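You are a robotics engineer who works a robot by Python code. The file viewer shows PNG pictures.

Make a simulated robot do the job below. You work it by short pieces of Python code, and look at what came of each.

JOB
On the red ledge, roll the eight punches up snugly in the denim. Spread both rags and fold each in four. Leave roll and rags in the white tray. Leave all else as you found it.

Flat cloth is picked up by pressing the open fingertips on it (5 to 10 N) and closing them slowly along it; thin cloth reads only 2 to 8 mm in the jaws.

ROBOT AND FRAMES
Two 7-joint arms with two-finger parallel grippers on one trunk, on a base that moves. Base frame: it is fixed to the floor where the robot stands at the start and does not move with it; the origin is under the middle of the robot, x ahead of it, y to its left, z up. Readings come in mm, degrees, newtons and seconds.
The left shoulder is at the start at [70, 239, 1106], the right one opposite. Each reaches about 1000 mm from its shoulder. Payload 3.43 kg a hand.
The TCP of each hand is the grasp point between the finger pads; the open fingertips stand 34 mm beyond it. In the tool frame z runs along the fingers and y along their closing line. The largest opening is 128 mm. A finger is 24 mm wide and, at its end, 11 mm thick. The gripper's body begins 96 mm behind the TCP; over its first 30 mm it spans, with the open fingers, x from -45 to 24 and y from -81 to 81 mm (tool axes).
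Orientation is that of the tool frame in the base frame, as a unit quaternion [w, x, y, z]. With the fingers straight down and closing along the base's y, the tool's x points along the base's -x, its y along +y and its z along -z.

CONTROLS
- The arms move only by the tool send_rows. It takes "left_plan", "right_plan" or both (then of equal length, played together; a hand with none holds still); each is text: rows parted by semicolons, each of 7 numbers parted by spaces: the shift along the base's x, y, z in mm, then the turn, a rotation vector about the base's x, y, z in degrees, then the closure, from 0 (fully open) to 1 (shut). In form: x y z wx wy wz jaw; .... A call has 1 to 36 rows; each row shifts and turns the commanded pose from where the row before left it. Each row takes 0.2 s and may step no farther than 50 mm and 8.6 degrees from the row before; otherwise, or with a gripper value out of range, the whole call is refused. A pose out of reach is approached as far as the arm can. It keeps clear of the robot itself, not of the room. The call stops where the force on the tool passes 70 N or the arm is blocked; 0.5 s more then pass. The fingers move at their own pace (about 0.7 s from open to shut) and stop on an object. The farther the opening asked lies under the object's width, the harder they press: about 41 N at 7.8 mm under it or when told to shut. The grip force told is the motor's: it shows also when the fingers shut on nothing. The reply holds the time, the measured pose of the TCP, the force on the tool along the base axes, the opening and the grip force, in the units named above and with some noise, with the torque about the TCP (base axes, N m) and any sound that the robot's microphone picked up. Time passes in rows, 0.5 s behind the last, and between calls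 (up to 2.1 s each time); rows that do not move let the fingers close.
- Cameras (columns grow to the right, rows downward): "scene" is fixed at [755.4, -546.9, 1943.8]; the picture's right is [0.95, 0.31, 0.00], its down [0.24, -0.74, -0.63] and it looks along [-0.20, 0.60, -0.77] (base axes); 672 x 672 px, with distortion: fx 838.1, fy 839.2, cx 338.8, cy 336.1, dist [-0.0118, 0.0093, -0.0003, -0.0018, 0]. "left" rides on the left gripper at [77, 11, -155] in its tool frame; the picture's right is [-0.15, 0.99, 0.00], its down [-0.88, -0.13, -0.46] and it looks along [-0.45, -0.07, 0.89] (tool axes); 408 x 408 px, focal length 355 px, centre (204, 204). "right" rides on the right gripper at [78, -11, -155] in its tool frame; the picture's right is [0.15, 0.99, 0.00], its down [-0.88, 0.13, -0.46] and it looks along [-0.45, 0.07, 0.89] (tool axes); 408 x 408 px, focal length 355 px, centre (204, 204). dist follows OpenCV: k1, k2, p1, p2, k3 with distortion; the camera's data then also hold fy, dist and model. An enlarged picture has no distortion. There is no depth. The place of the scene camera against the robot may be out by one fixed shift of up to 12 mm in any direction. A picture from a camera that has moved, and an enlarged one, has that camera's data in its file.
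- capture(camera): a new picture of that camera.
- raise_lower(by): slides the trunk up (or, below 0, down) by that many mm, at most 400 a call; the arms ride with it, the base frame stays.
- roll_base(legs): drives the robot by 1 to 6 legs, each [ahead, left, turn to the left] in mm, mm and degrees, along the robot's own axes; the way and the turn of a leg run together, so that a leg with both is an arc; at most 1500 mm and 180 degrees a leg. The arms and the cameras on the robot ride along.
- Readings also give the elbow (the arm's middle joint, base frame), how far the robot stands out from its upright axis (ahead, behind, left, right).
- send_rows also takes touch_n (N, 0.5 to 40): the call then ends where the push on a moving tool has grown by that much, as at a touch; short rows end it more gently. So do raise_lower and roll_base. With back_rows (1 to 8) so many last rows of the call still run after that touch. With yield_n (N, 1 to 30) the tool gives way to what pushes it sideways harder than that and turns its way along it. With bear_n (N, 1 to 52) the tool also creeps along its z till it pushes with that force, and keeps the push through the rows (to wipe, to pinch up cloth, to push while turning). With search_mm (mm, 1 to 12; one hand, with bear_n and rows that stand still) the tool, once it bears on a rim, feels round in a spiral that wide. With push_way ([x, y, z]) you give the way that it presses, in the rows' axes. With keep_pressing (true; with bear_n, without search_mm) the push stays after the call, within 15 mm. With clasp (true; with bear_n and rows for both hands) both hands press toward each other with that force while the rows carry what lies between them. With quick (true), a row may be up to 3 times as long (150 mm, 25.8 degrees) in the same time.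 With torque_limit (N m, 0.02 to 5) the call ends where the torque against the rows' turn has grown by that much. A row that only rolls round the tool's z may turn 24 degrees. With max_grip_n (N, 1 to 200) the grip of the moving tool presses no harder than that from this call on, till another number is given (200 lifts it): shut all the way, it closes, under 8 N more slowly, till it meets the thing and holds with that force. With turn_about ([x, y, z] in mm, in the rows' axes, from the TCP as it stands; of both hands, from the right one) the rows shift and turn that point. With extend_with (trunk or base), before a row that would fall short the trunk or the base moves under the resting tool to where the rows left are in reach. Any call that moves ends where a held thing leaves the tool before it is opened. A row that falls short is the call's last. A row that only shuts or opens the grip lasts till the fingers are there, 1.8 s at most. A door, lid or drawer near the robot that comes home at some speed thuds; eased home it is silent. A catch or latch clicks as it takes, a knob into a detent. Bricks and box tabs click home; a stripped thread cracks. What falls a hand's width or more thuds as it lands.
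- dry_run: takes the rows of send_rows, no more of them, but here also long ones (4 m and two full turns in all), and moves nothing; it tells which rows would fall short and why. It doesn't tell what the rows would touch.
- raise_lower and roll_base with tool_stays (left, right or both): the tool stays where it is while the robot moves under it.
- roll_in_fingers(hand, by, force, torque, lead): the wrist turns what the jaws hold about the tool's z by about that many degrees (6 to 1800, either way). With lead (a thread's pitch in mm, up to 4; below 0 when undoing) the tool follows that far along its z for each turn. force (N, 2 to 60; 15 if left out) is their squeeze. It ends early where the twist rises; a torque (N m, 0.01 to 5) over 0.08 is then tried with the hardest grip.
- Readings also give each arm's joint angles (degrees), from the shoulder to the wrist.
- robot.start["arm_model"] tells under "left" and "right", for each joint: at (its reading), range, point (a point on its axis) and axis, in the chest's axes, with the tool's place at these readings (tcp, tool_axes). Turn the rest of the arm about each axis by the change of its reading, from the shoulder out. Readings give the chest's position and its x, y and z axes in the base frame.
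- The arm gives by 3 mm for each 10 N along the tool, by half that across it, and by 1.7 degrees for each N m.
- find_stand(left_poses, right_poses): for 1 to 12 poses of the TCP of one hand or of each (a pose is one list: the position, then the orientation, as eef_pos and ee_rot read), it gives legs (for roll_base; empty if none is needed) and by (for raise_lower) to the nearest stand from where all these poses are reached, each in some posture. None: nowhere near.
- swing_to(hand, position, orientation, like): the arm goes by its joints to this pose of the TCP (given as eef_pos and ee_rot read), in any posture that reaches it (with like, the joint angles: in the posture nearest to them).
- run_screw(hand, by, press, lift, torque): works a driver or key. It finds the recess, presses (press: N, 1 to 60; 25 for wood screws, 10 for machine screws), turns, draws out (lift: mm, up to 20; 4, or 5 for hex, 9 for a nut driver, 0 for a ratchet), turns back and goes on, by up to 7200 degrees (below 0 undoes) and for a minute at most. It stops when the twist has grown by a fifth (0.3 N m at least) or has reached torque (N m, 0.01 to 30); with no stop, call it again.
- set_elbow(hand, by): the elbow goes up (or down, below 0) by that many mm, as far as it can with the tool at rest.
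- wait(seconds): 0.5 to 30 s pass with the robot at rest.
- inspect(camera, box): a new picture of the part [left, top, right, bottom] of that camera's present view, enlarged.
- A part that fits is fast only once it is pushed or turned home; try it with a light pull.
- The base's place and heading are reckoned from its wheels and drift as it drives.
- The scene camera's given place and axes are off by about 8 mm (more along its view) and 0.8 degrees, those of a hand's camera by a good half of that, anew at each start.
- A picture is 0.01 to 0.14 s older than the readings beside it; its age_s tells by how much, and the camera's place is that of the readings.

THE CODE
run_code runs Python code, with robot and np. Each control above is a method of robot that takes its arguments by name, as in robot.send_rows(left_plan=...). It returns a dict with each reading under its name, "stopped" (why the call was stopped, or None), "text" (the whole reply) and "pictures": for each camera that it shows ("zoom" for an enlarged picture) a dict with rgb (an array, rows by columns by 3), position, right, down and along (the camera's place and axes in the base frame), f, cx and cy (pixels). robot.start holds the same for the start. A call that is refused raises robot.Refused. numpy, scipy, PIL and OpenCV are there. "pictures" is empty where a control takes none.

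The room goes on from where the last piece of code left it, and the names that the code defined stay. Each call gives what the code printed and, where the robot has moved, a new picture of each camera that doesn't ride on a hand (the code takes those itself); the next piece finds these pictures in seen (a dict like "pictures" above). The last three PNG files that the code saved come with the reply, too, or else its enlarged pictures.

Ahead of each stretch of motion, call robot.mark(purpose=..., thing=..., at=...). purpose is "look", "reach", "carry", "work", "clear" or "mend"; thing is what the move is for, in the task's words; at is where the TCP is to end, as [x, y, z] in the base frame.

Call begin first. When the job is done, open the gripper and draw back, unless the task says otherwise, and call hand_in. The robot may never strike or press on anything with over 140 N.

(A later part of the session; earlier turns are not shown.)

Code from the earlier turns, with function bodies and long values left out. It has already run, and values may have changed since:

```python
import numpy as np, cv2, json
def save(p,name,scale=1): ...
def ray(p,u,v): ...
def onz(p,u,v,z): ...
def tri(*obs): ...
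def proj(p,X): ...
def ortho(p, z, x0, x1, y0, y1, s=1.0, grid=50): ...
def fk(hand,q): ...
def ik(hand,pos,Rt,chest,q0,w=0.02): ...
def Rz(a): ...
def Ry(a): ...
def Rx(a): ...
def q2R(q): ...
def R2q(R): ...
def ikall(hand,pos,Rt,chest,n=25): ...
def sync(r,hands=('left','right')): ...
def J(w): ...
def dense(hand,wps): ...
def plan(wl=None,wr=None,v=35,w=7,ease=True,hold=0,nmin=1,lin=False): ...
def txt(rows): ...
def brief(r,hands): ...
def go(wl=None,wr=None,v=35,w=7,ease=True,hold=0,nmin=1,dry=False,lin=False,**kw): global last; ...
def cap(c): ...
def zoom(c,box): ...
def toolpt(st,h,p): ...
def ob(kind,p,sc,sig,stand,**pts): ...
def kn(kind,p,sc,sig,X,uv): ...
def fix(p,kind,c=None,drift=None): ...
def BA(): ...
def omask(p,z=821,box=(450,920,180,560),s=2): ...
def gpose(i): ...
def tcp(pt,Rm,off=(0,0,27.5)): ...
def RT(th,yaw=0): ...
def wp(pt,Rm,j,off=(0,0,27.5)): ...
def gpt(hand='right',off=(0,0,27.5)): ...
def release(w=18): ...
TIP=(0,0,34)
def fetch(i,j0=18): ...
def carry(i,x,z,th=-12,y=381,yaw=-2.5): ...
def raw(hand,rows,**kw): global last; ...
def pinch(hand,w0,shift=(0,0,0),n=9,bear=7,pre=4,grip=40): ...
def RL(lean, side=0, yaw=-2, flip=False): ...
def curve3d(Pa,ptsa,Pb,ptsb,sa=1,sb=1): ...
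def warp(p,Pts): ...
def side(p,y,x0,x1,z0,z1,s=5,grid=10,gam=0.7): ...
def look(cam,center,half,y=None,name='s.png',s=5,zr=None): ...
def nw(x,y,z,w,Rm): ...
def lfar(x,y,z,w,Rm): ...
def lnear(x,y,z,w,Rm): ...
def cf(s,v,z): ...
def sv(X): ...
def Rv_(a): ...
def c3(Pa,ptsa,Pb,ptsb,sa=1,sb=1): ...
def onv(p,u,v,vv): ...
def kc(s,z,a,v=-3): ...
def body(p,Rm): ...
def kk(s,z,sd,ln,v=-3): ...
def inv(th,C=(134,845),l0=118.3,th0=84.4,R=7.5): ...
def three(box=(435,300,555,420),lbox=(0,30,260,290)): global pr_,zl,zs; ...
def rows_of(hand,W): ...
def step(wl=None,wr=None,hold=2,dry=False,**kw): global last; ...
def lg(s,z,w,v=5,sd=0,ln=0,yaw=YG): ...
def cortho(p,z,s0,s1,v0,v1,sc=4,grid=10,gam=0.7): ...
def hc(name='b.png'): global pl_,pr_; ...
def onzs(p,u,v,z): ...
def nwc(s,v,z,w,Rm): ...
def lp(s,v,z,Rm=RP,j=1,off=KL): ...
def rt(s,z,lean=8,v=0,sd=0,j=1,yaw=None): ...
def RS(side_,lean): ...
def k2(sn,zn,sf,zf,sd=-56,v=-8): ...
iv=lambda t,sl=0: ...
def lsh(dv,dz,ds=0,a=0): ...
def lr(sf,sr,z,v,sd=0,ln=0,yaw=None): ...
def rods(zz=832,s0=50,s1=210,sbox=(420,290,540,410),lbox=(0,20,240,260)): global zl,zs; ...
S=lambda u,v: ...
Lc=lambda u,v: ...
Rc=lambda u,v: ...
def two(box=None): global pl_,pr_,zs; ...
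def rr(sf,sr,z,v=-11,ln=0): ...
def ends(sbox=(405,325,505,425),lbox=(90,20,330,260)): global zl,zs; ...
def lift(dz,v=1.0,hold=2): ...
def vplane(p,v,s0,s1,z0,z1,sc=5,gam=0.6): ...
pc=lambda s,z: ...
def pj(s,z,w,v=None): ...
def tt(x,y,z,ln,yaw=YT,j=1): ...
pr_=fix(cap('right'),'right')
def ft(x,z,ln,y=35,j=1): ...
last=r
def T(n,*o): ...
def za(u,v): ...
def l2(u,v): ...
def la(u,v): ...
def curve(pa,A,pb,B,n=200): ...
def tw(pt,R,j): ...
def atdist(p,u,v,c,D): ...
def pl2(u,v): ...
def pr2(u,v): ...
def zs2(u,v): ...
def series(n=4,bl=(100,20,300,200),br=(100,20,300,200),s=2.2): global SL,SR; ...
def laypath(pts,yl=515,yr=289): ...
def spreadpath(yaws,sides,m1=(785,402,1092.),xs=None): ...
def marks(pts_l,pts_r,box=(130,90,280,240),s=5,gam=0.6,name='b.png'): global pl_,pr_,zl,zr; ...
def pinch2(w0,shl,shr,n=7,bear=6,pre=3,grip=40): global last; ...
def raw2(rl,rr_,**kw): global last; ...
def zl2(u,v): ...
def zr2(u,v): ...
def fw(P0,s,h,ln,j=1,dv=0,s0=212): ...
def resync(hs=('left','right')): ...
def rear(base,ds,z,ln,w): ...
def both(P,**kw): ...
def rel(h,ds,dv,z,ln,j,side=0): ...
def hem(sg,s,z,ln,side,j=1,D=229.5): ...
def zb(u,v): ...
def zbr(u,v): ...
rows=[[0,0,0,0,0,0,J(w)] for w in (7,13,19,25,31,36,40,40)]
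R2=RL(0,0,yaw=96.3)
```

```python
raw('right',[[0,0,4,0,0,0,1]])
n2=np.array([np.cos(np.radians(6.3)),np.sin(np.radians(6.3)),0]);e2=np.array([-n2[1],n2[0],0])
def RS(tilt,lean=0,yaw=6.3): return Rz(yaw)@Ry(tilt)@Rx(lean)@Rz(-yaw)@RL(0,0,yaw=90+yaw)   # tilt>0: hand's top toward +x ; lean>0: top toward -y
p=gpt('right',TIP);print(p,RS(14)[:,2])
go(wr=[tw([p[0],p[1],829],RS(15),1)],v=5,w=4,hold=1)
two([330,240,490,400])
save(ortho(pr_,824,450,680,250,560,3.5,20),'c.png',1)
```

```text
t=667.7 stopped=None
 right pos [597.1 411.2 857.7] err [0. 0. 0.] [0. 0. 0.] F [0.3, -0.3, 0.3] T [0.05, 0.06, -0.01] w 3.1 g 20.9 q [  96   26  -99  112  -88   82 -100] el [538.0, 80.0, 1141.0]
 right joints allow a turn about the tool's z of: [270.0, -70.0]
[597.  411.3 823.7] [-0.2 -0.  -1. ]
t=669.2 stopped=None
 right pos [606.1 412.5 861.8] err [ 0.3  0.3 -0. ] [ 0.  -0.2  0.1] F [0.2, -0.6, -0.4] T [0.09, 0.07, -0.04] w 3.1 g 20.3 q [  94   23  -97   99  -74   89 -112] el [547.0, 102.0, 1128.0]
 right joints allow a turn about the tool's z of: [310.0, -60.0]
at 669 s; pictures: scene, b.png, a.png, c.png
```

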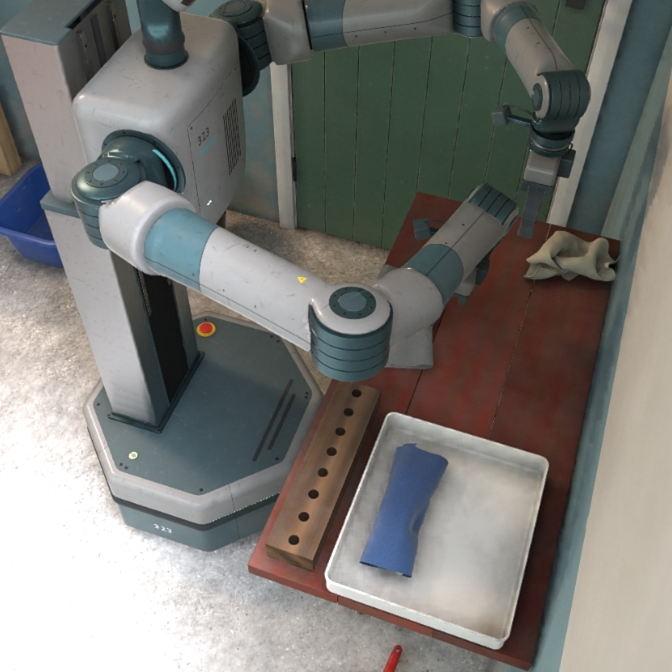

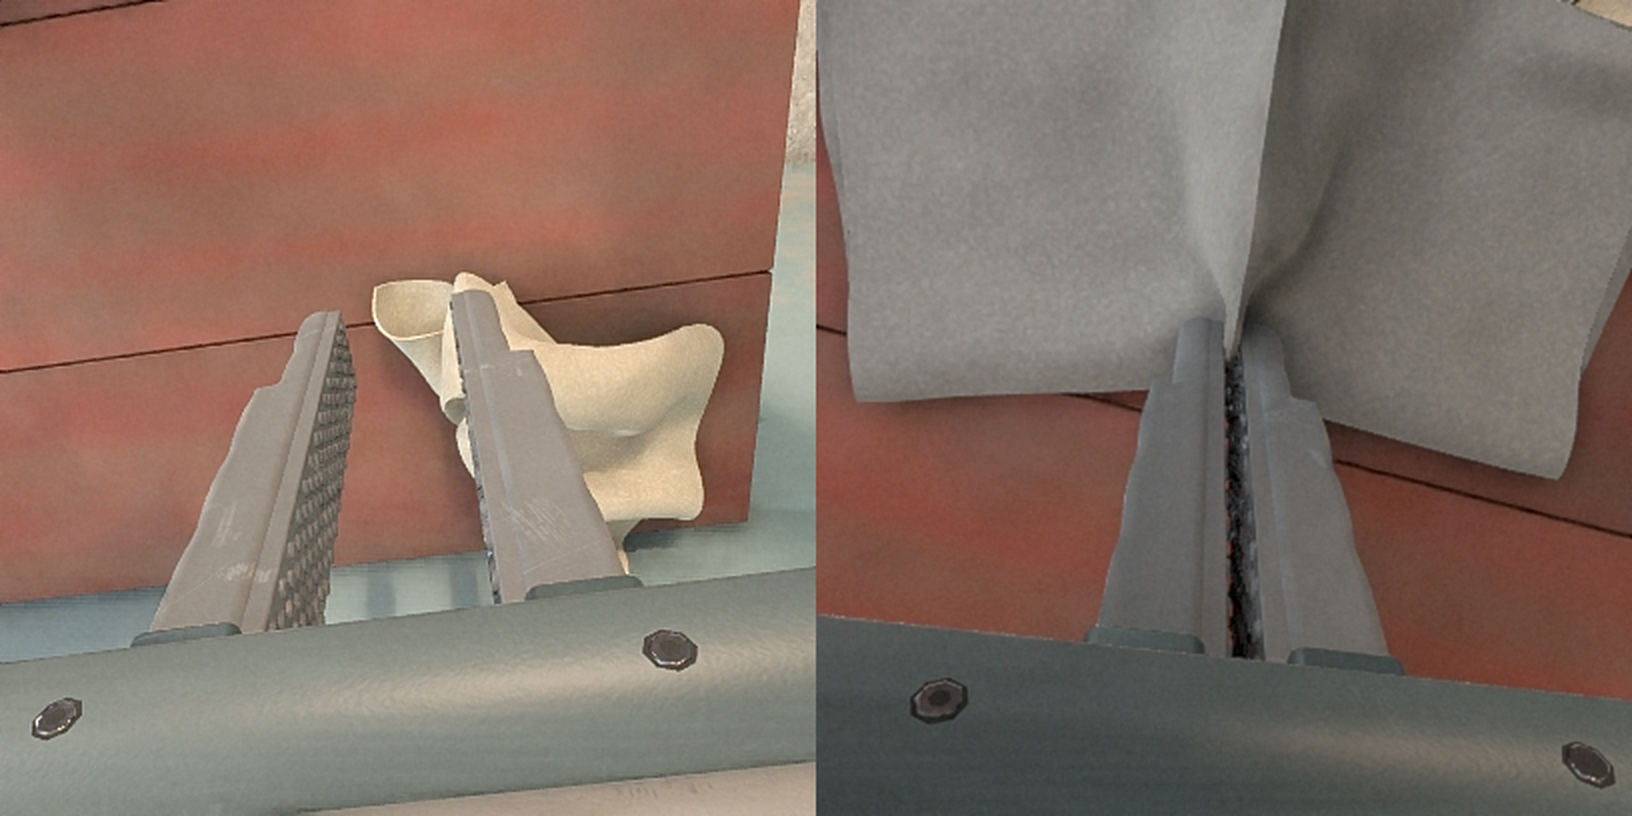

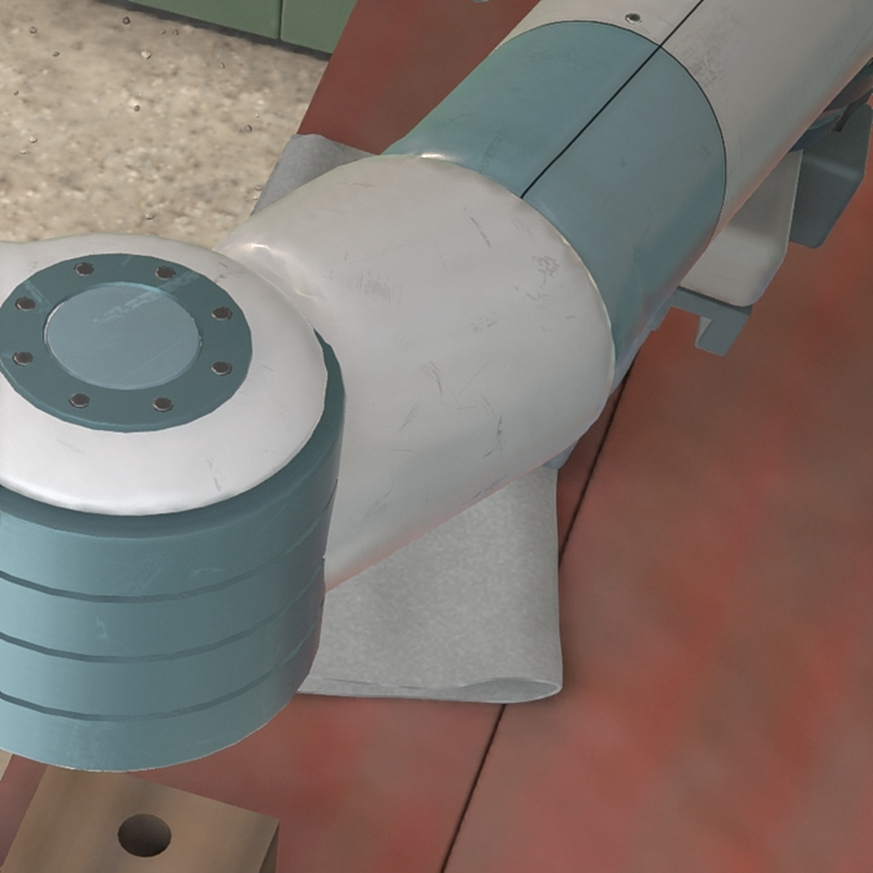

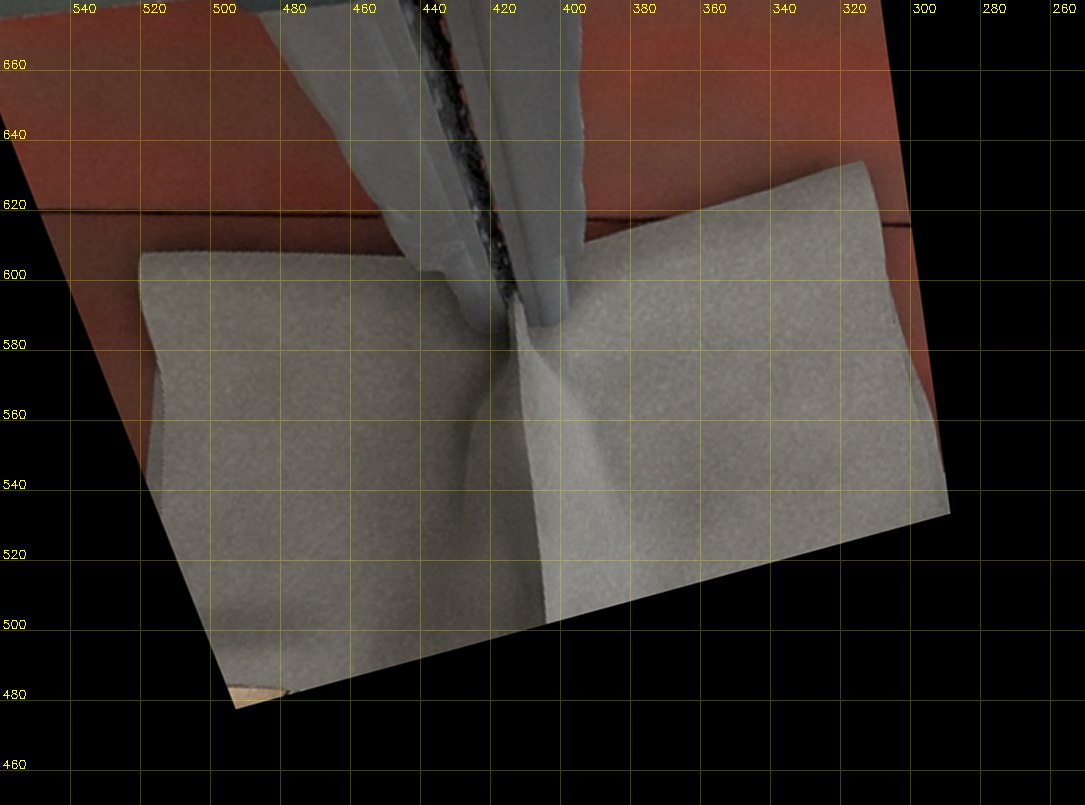

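```python
go(wr=[tw([p[0]-2,p[1],844],RS(15),1)],v=7,hold=1)
pm=np.array([547,405.5,0.])
go(wr=[tw([p[0]-2,p[1],843],RS(13),J(30)),tw([p[0]-8,p[1]-1,839],RS(9),J(58)),tw([565,407.5,833],RS(3),J(60)),tw([547,405.5,828],RS(0),J(58))],v=[1,4,12,10],w=4,hold=1)
two([330,240,490,400])
save(ortho(pr_,824,450,680,250,560,3.5,20),'c.png',1)
```

```text
t=670.6 stopped=None
 right pos [604.3 412.2 877.3] err [ 0.5 -0.   0.5] [ 0.  -0.2 -0.1] F [0.2, -0.7, -0.3] T [0.11, 0.07, -0.06] w 3.1 g 21.3 q [  95   23  -96   99  -73   90 -111] el [546.0, 101.0, 1137.0]
 right joints allow a turn about the tool's z of: [310.0, -60.0]
t=672.9 stopped=None
 right pos [547.4 405.7 862.5] err [0.4 0.2 0.5] [-0.2 -0.1  0.2] F [0.4, -0.6, 0.2] T [0.1, 0.08, -0.01] w 58.1 g 0.1 q [ 97  27 -99 122 -88  82 -92] el [534.0, 72.0, 1148.0]
 right joints allow a turn about the tool's z of: [260.0, -80.0]
at 673 s; pictures: scene, b.png, a.png, c.png
```

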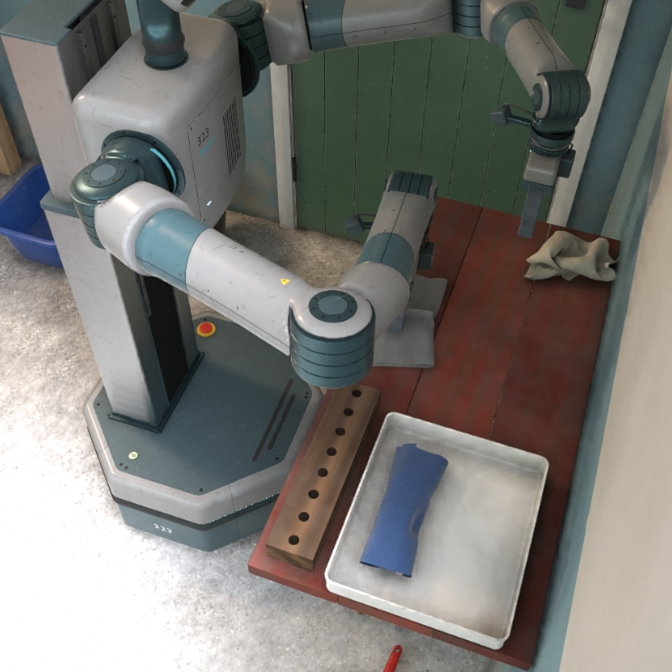

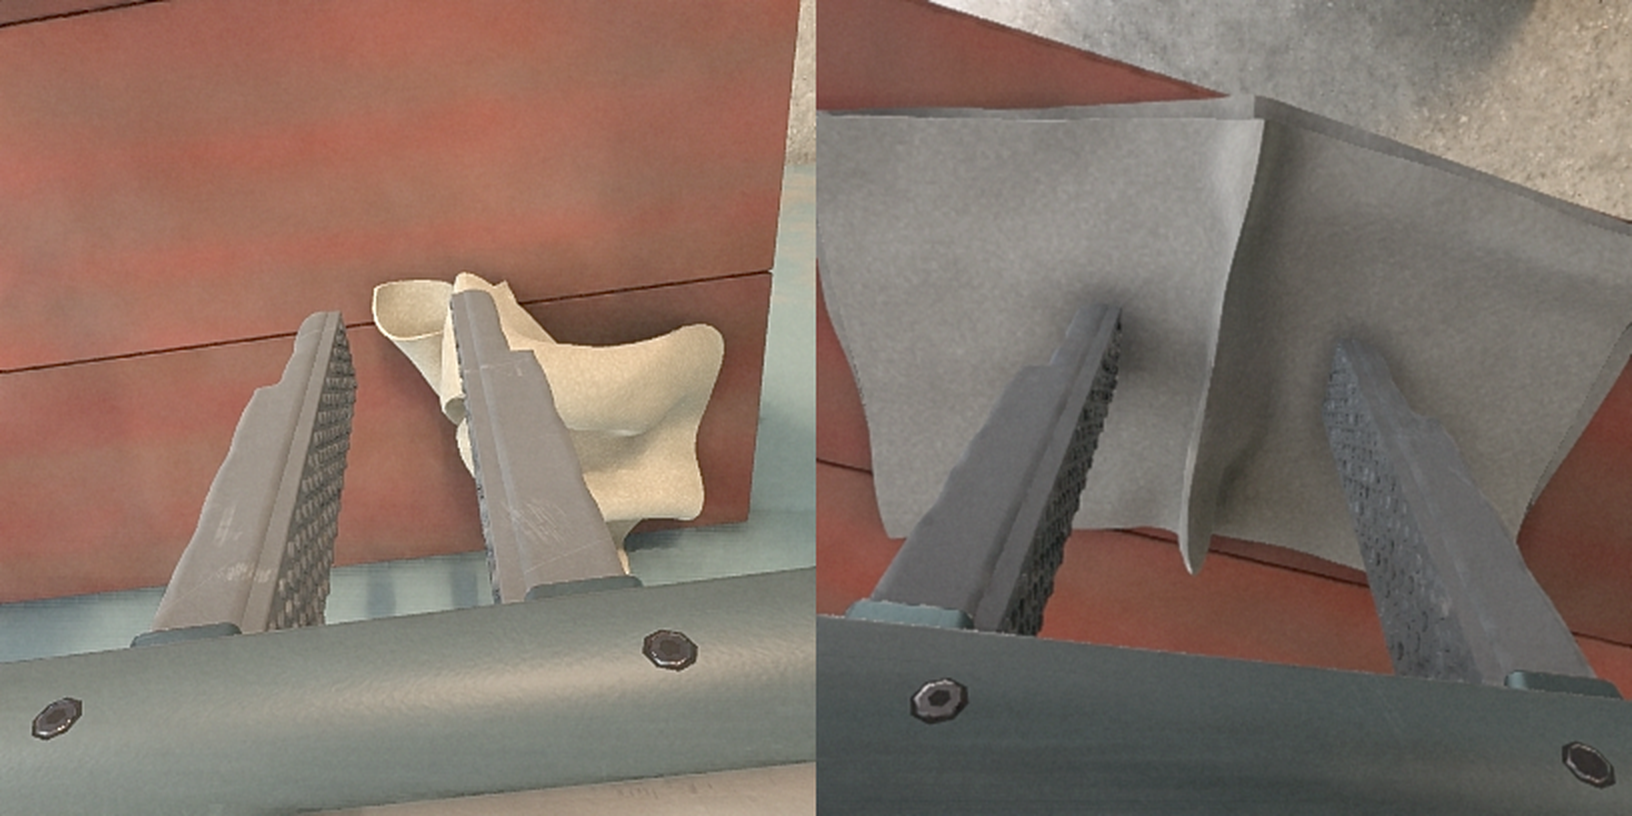

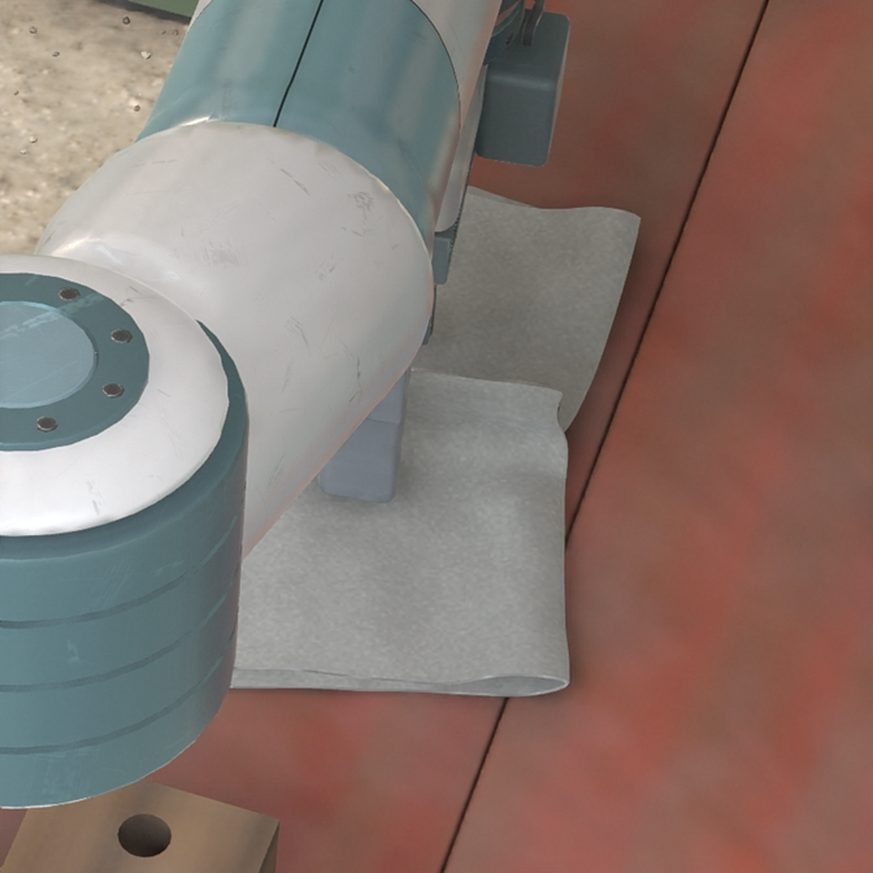

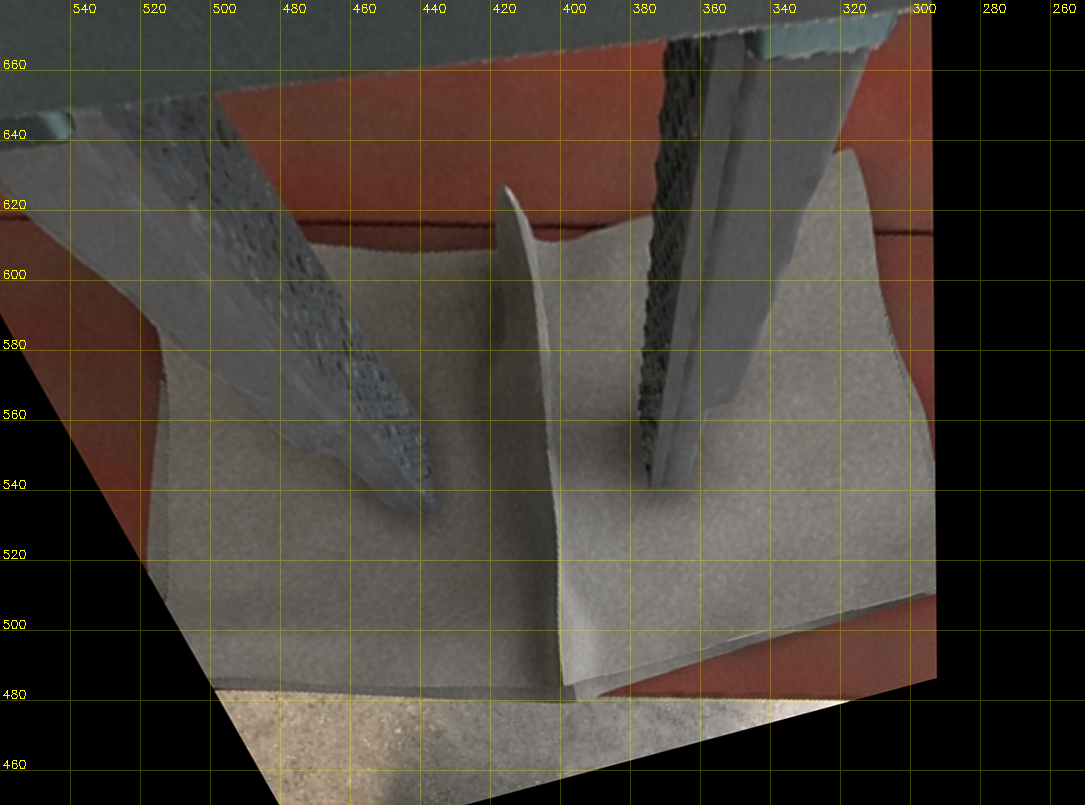

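```python
Ws=[tw([546,404.5,z],RS(t),J(w)) for z,t,w in [(827,-2,50),(826.5,-4,42),(826,-6,34),(826,-7,27),(826,-7,20),(826,-7,13),(826,-7,6),(826,-7,0)]]
step(wr=Ws,hold=3,max_grip_n=30)
two([330,240,490,400])
```

```text
t=681.0 stopped=None
 right pos [542.3 404.1 860.5] err [0.4 0.1 0.8] [-0.  -0.1  0.1] F [-0.2, -0.1, 1.9] T [0.06, 0.04, 0.01] w 3.1 g 27.3 q [  97   28 -100  128  -96   82  -86] el [532.0, 68.0, 1150.0]
 right joints allow a turn about the tool's z of: [260.0, -80.0]
at 681 s; pictures: scene, b.png, a.png
```

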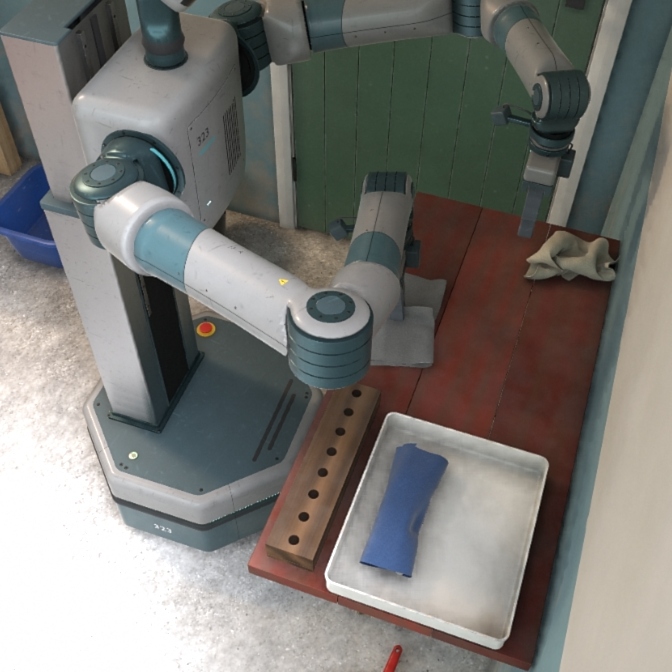

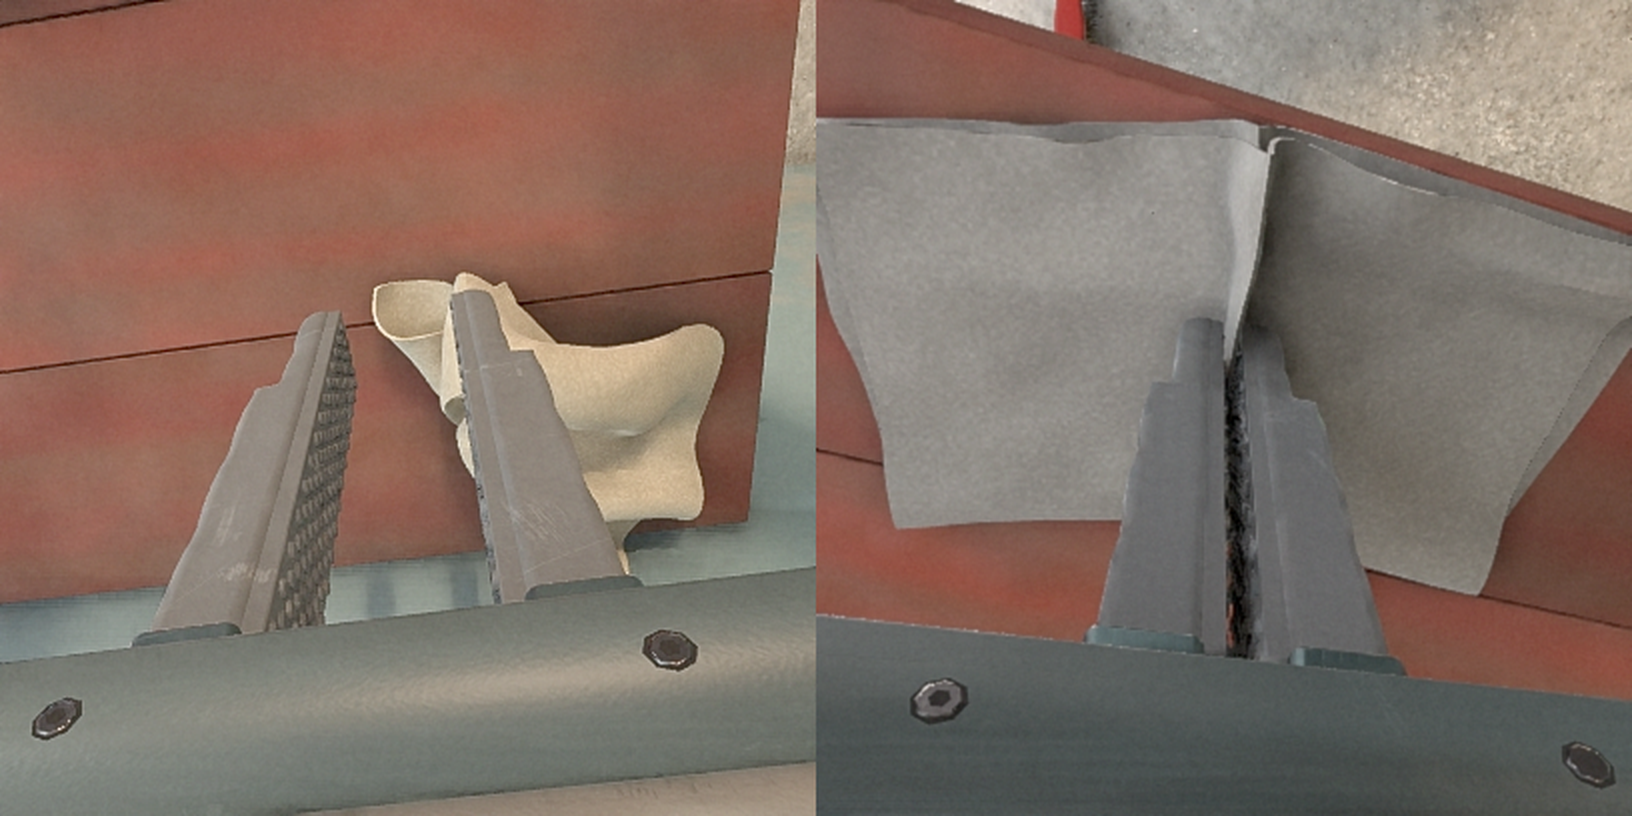

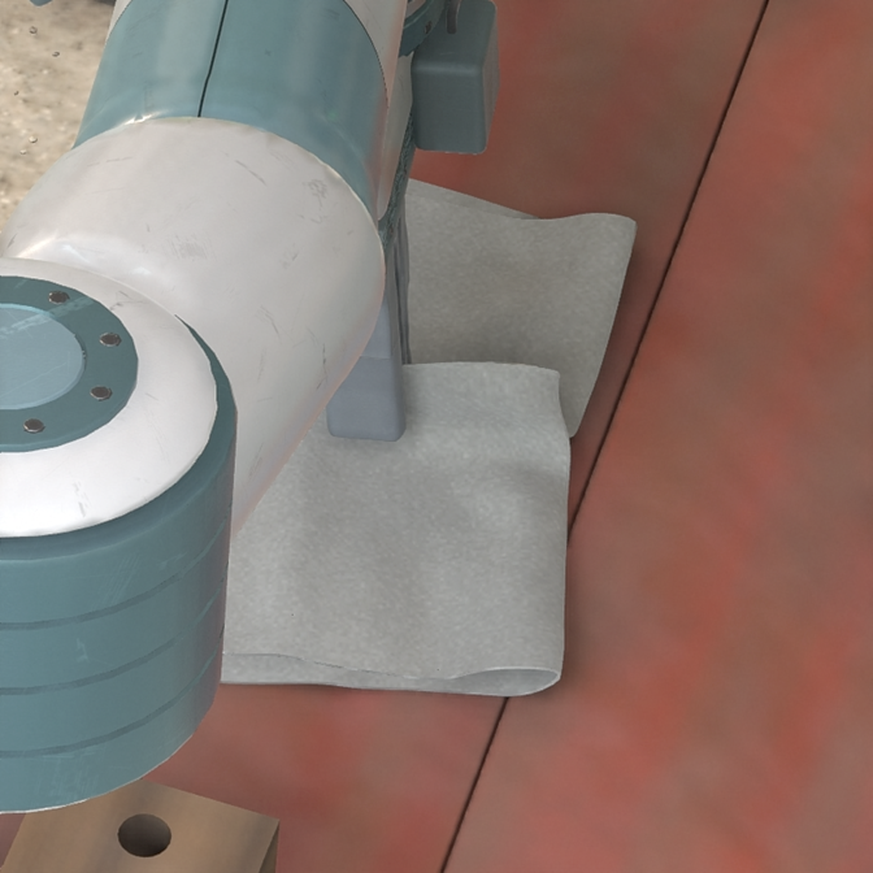

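```python
robot.mark(purpose='carry',thing='grey rag (folded in four)',at=[772,-68,868])
go(wr=[tw([546,404,865],RS(-4),1),tw([549,402,925],RS(0),1),tw([590,375,968],RS(0,yaw=4),1),tw([700,290,985],RS(0,yaw=1),1),tw([768,225,985],RS(0,yaw=-1.1),1)],v=[12,16,22,26,20],hold=2)
two([430,300,590,460])
```

```text
t=685.9 stopped=None
 right pos [ 768.6  224.5 1018.6] err [ 0.6 -0.5 -0.4] [-0.2 -0.3  0.1] F [-0.2, -0.3, 0.1] T [0.05, -0.03, 0.02] w 3.1 g 26.8 q [ 106   35  -93   78  -79   98 -136] el [497.0, 20.0, 1204.9]
 right joints allow a turn about the tool's z of: [320.0, -30.0]
at 687 s; pictures: scene, b.png, a.png
```

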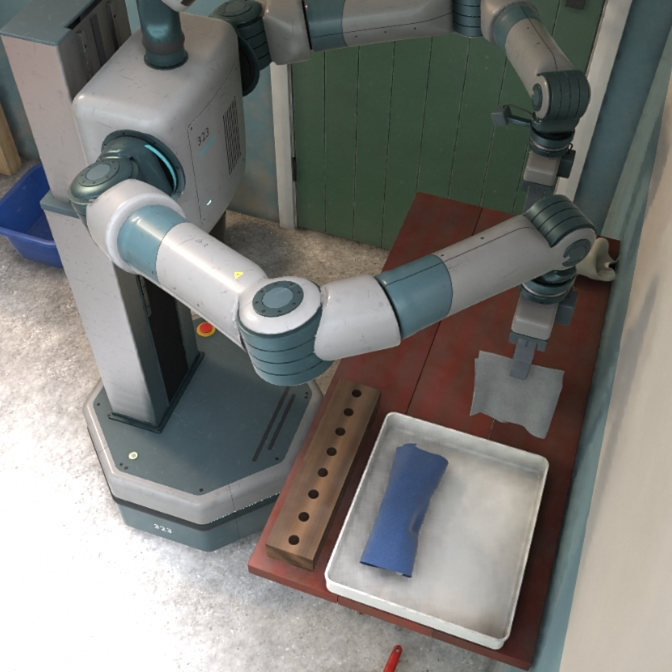

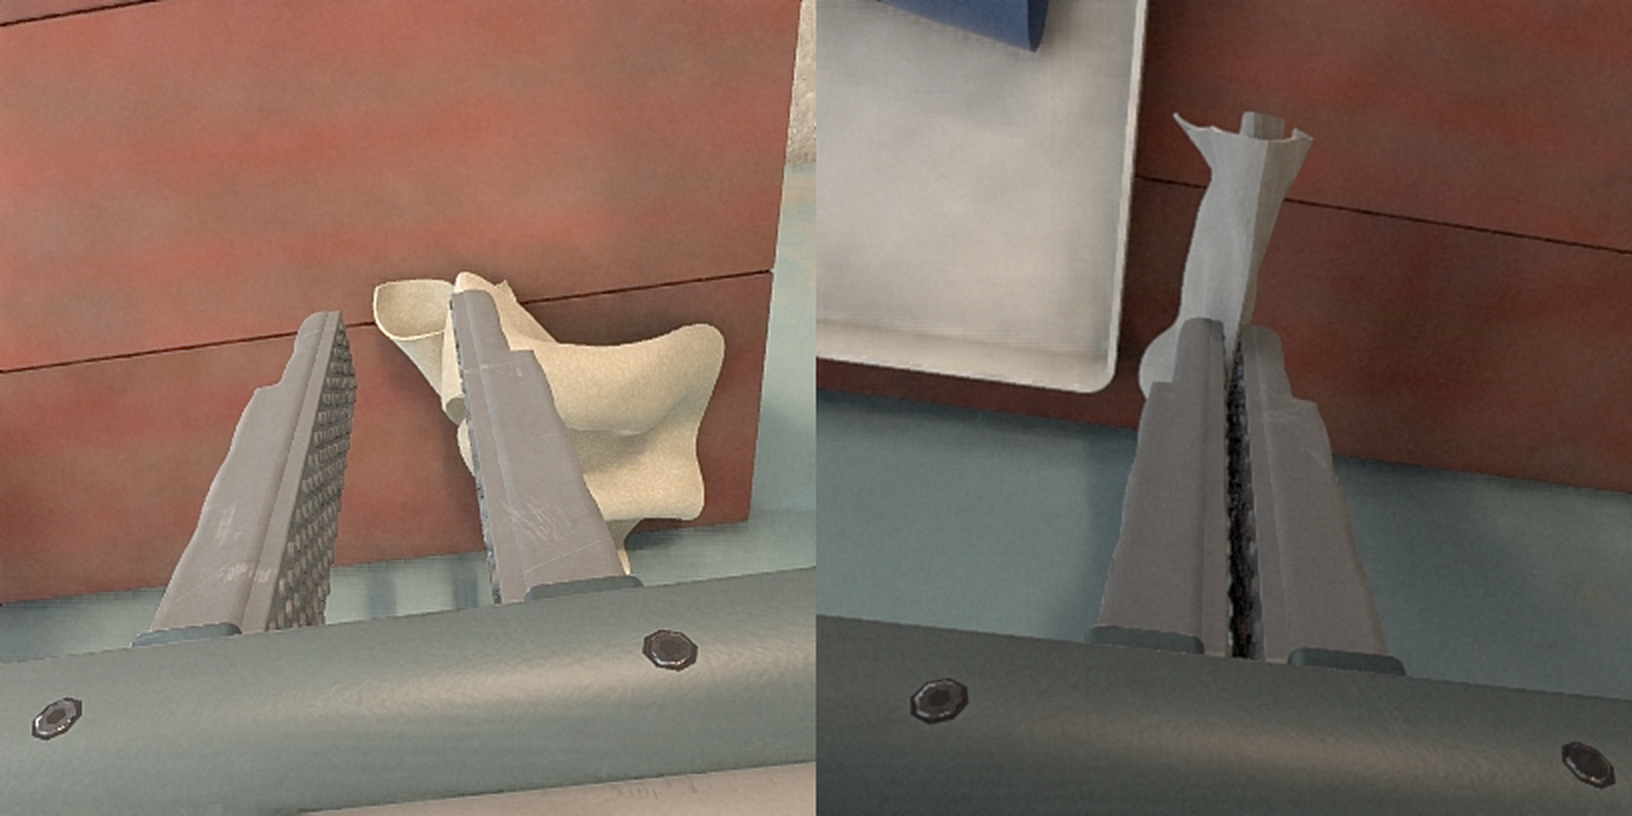

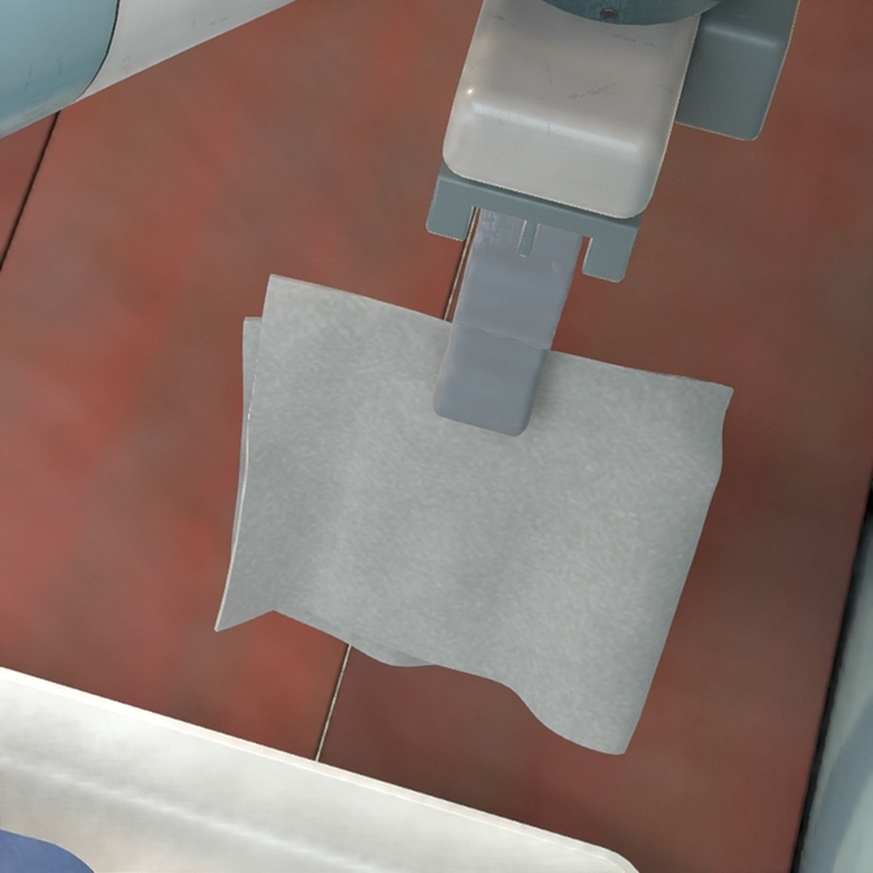

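```python
def ony(p,u,v,y):
    o,d=ray(p,u,v);return o+d*(y-o[1])/d[1]
for n,uv,y in [('TL',(271,275),226),('TL2',(245,318),226),('TR',(733,389),223),('BL',(216,630),207),('BR',(625,753),205),('BM',(400,666),228)]: print(n,np.round(ony(*zs2(*uv),y)))
T('BL',zs2(216,630),pr2(1175,115))
print('rim',onz(*pr2(1112,385),860),onz(*pr2(1140,20),860),onz(*pr2(830,358),860), 'roll',onz(*pr2(1035,50),840))
def pk(y,z,ln,j=1,x=769.5): return tw([x+(y-35)*0.019,y,z],RS(0,ln,yaw=-1.1),j)
PP=[pk(160,975,2),pk(95,945,6),pk(58,921,9),pk(20,893,11),pk(-15,865,12),pk(-42,843,11),pk(-58,833,10)]
go(wr=PP,v=18,dry=True)
for w_ in PP[-2:]: print([np.round(w_[0]+w_[1]@np.array(v_)) for v_ in ([0,-14,34],[0,14,34],[0,-22,4],[0,22,4],[0,81,-96],[0,-81,-96])])
```

```text
TL [ 710.  226. 1008.]
TL2 [706. 226. 988.]
TR [ 830.  223. 1014.]
BL [717. 207. 872.]
BR [833. 205. 870.]
BM [769. 228. 849.]
BL [716.6 199.5 882.7] [0.6, 0.6]
rim [841.5 180.3 860. ] [686.5 181.7 860. ] [844.7  48.2 860. ] roll [702.7 137.6 840. ]
20 rows: right hand would fall short: row 18, 19, 20 (row 18: joint 7 at its end (1 is at the shoulder); short by 12.0 mm and 0.0 degrees; another posture of the arm reaches the last pose; with extend_with the robot looks for a place from which the rows are in reach)
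[array([768., -56., 840.]), array([768., -28., 846.]), array([768., -69., 868.]), array([768., -26., 877.]), array([769.,  13., 986.]), array([ 766., -146.,  955.])]
[array([767., -72., 831.]), array([768., -44., 835.]), array([767., -85., 859.]), array([768., -42., 866.]), array([769.,  -1., 975.]), array([ 766., -160.,  947.])]
at 687 s; pictures: scene
```

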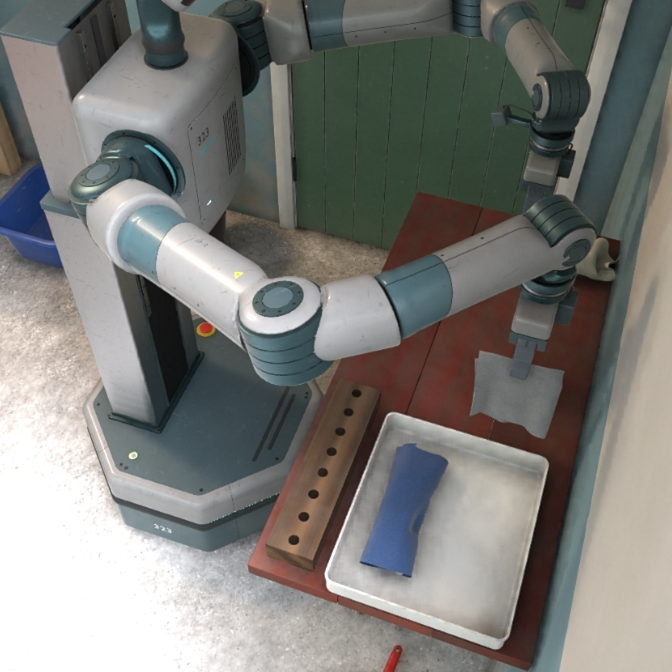

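```python
def pk(y,z,ln,j=1,x=769.5,tl=0,yaw=-1.1): return tw([x+(y-35)*0.019,y,z],RS(tl,ln,yaw=yaw),j)
for lnf,tl,yw in [(0,0,-1.1),(4,-4,-1.1),(10,-5,-1.1),(4,0,-4),(18,0,-1.1)]:
    PP=[pk(160,975,2),pk(95,945,4),pk(58,921,6),pk(20,893,8,tl=tl/2),pk(-15,865,(8+lnf)/2,tl=tl,yaw=yw),pk(-42,843,lnf,tl=tl,yaw=yw),pk(-60,833,lnf,tl=tl,yaw=yw),pk(-72,834,lnf,tl=tl,yaw=yw)]
    print(lnf,tl,yw,end=' ');go(wr=PP,v=18,dry=True)
    print(np.round(ik('right',PP[-1][0],PP[-1][1],np.array(last['chest position']),np.array([100,45,-95,75,-80,90,-165.]))[0]))
```

```text
0 0 -1.1 21 rows: every row is in reach
[  93.   52.  -96.   59.  -86.   87. -172.]
4 -4 -1.1 21 rows: every row is in reach
[  89.   55.  -89.   63.  -87.   85. -172.]
10 -5 -1.1 21 rows: right hand would fall short: row 19, 20, 21 (row 19: joint 7 at its end (1 is at the shoulder); short by 4.0 mm and 0.0 degrees; another posture of the arm reaches the last pose; with extend_with the robot looks for a place from which the rows are in reach)
[  81.   57.  -75.   63.  -90.   88. -172.]
4 0 -4 21 rows: every row is in reach
[  91.   52.  -94.   57.  -84.   88. -172.]
18 0 -1.1 21 rows: right hand would fall short: row 17, 18, 19, 20, 21 (row 17: joint 7 at its end (1 is at the shoulder); short by 5.0 mm and 1.0 degrees; another posture of the arm reaches the last pose; with extend_with the robot looks for a place from which the rows are in reach)
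[  77.   54.  -65.   57.  -90.   94. -172.]
at 687 s; pictures: scene
```

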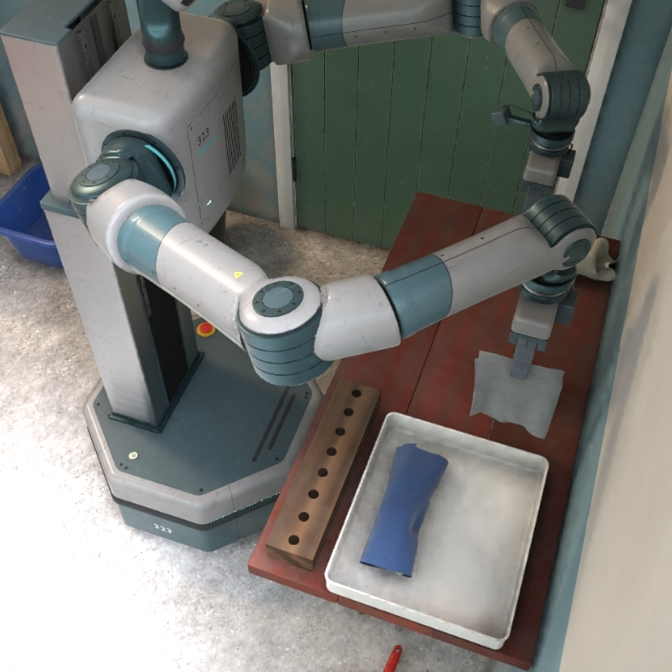

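```python
PP=[pk(175,978,2),pk(120,945,4),pk(70,922,5),pk(25,897,5),pk(-15,870,4,tl=-1),pk(-45,848,3,tl=-2),pk(-66,838,3,tl=-2)]
r=robot.dry_run(right_plan=txt(plan(None,PP,v=17)['right'][0]))['text'];print(r)
if 'every row' in r:
    go(wr=PP,v=17,hold=1)
    two([400,480,570,650])
```

```text
every row is in reach
t=692.4 stopped=None
 right pos [766.8 -69.  871.8] err [ 0.4 -1.2 -0.1] [ 0.1 -0.3  0.4] F [-0.1, -0.1, 0.4] T [0.03, 0.0, 0.03] w 3.1 g 27.2 q [  94   55  -96   62  -84   85 -172] el [414.0, -93.0, 1121.0]
 right joints allow a turn about the tool's z of: [340.0, 0.0]
at 692 s; pictures: scene, b.png, a.png
```

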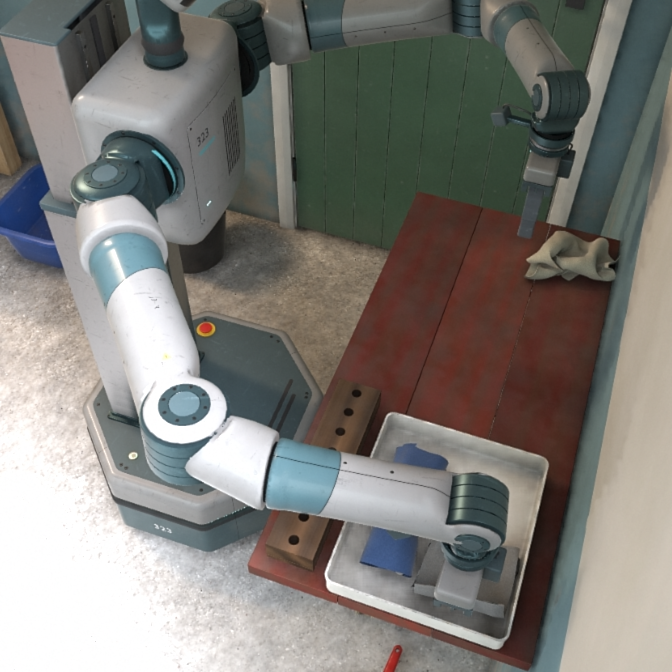

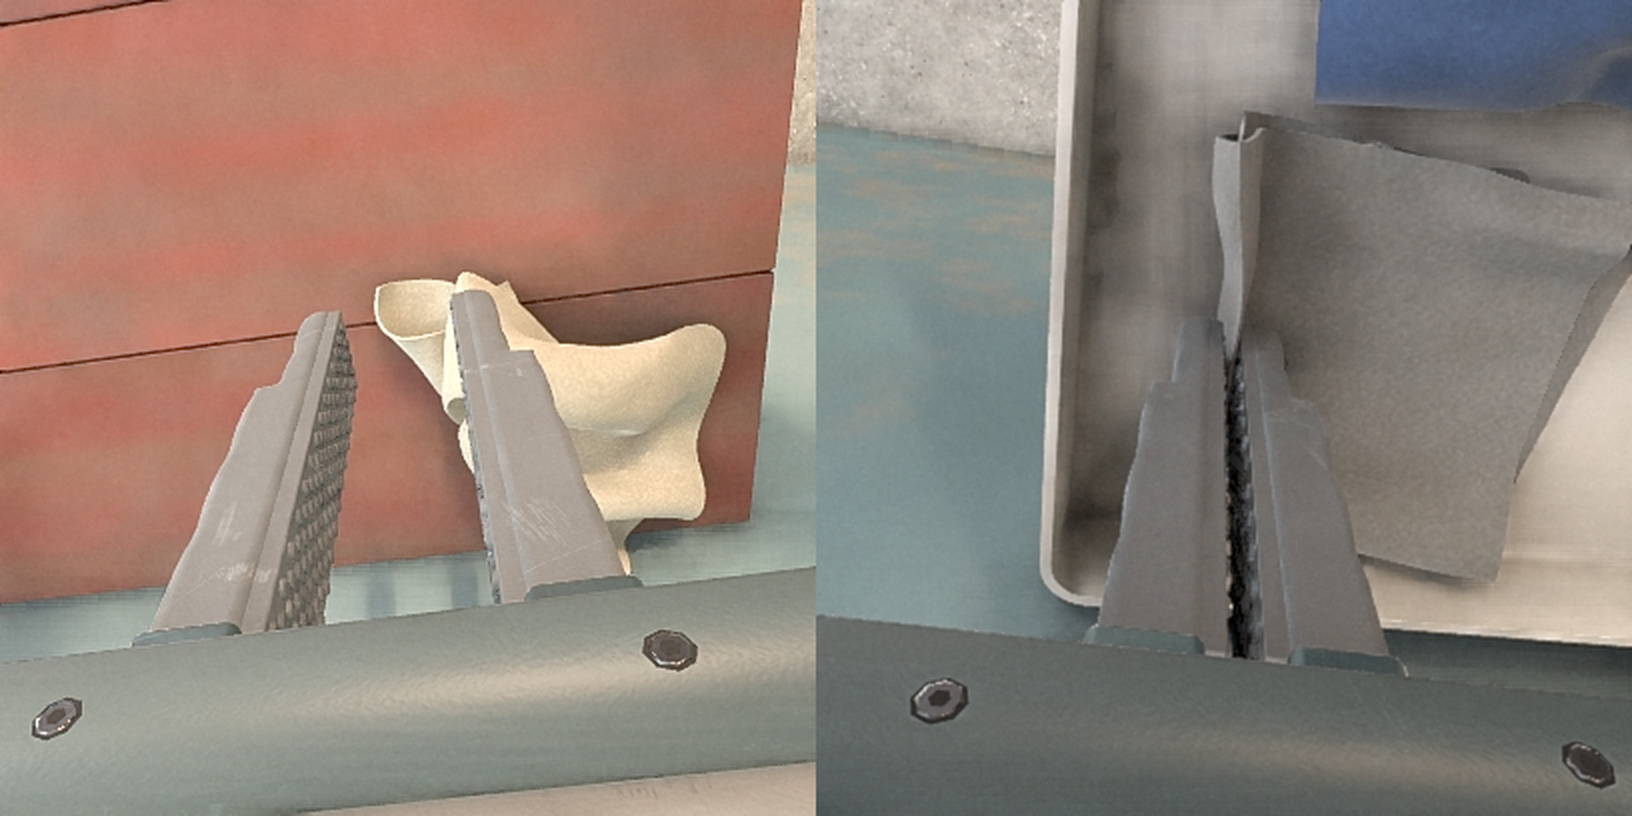

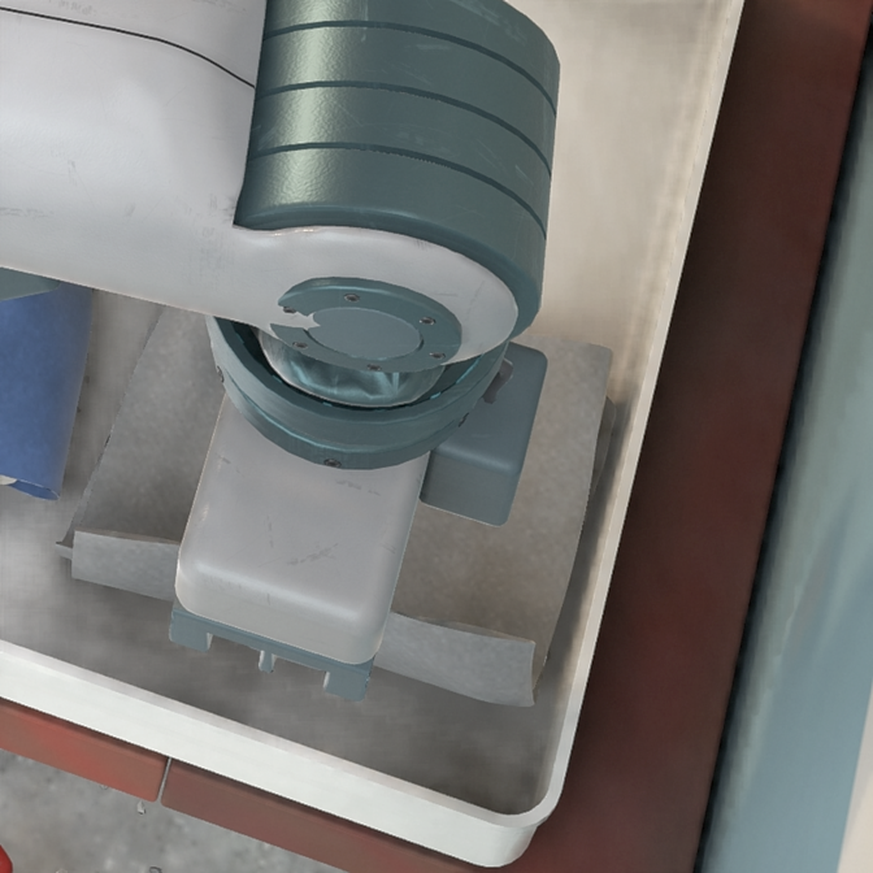

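```python
save((255*(ortho(pr_,826,680,860,-130,70,5,20)/255.)**0.7).astype(np.uint8),'c.png',1)
zr=fix(zoom('right',[190,40,400,160]),'right');save((255*(zr['rgb']/255.)**0.6).astype(np.uint8),'b.png',3)
z1=fix(zoom('scene',[470,535,540,625]),'scene'); save((255*(z1['rgb']/255.)**0.7).astype(np.uint8),'a.png',1.5)
```

```text
at 692 s; pictures: c.png, b.png, a.png
```

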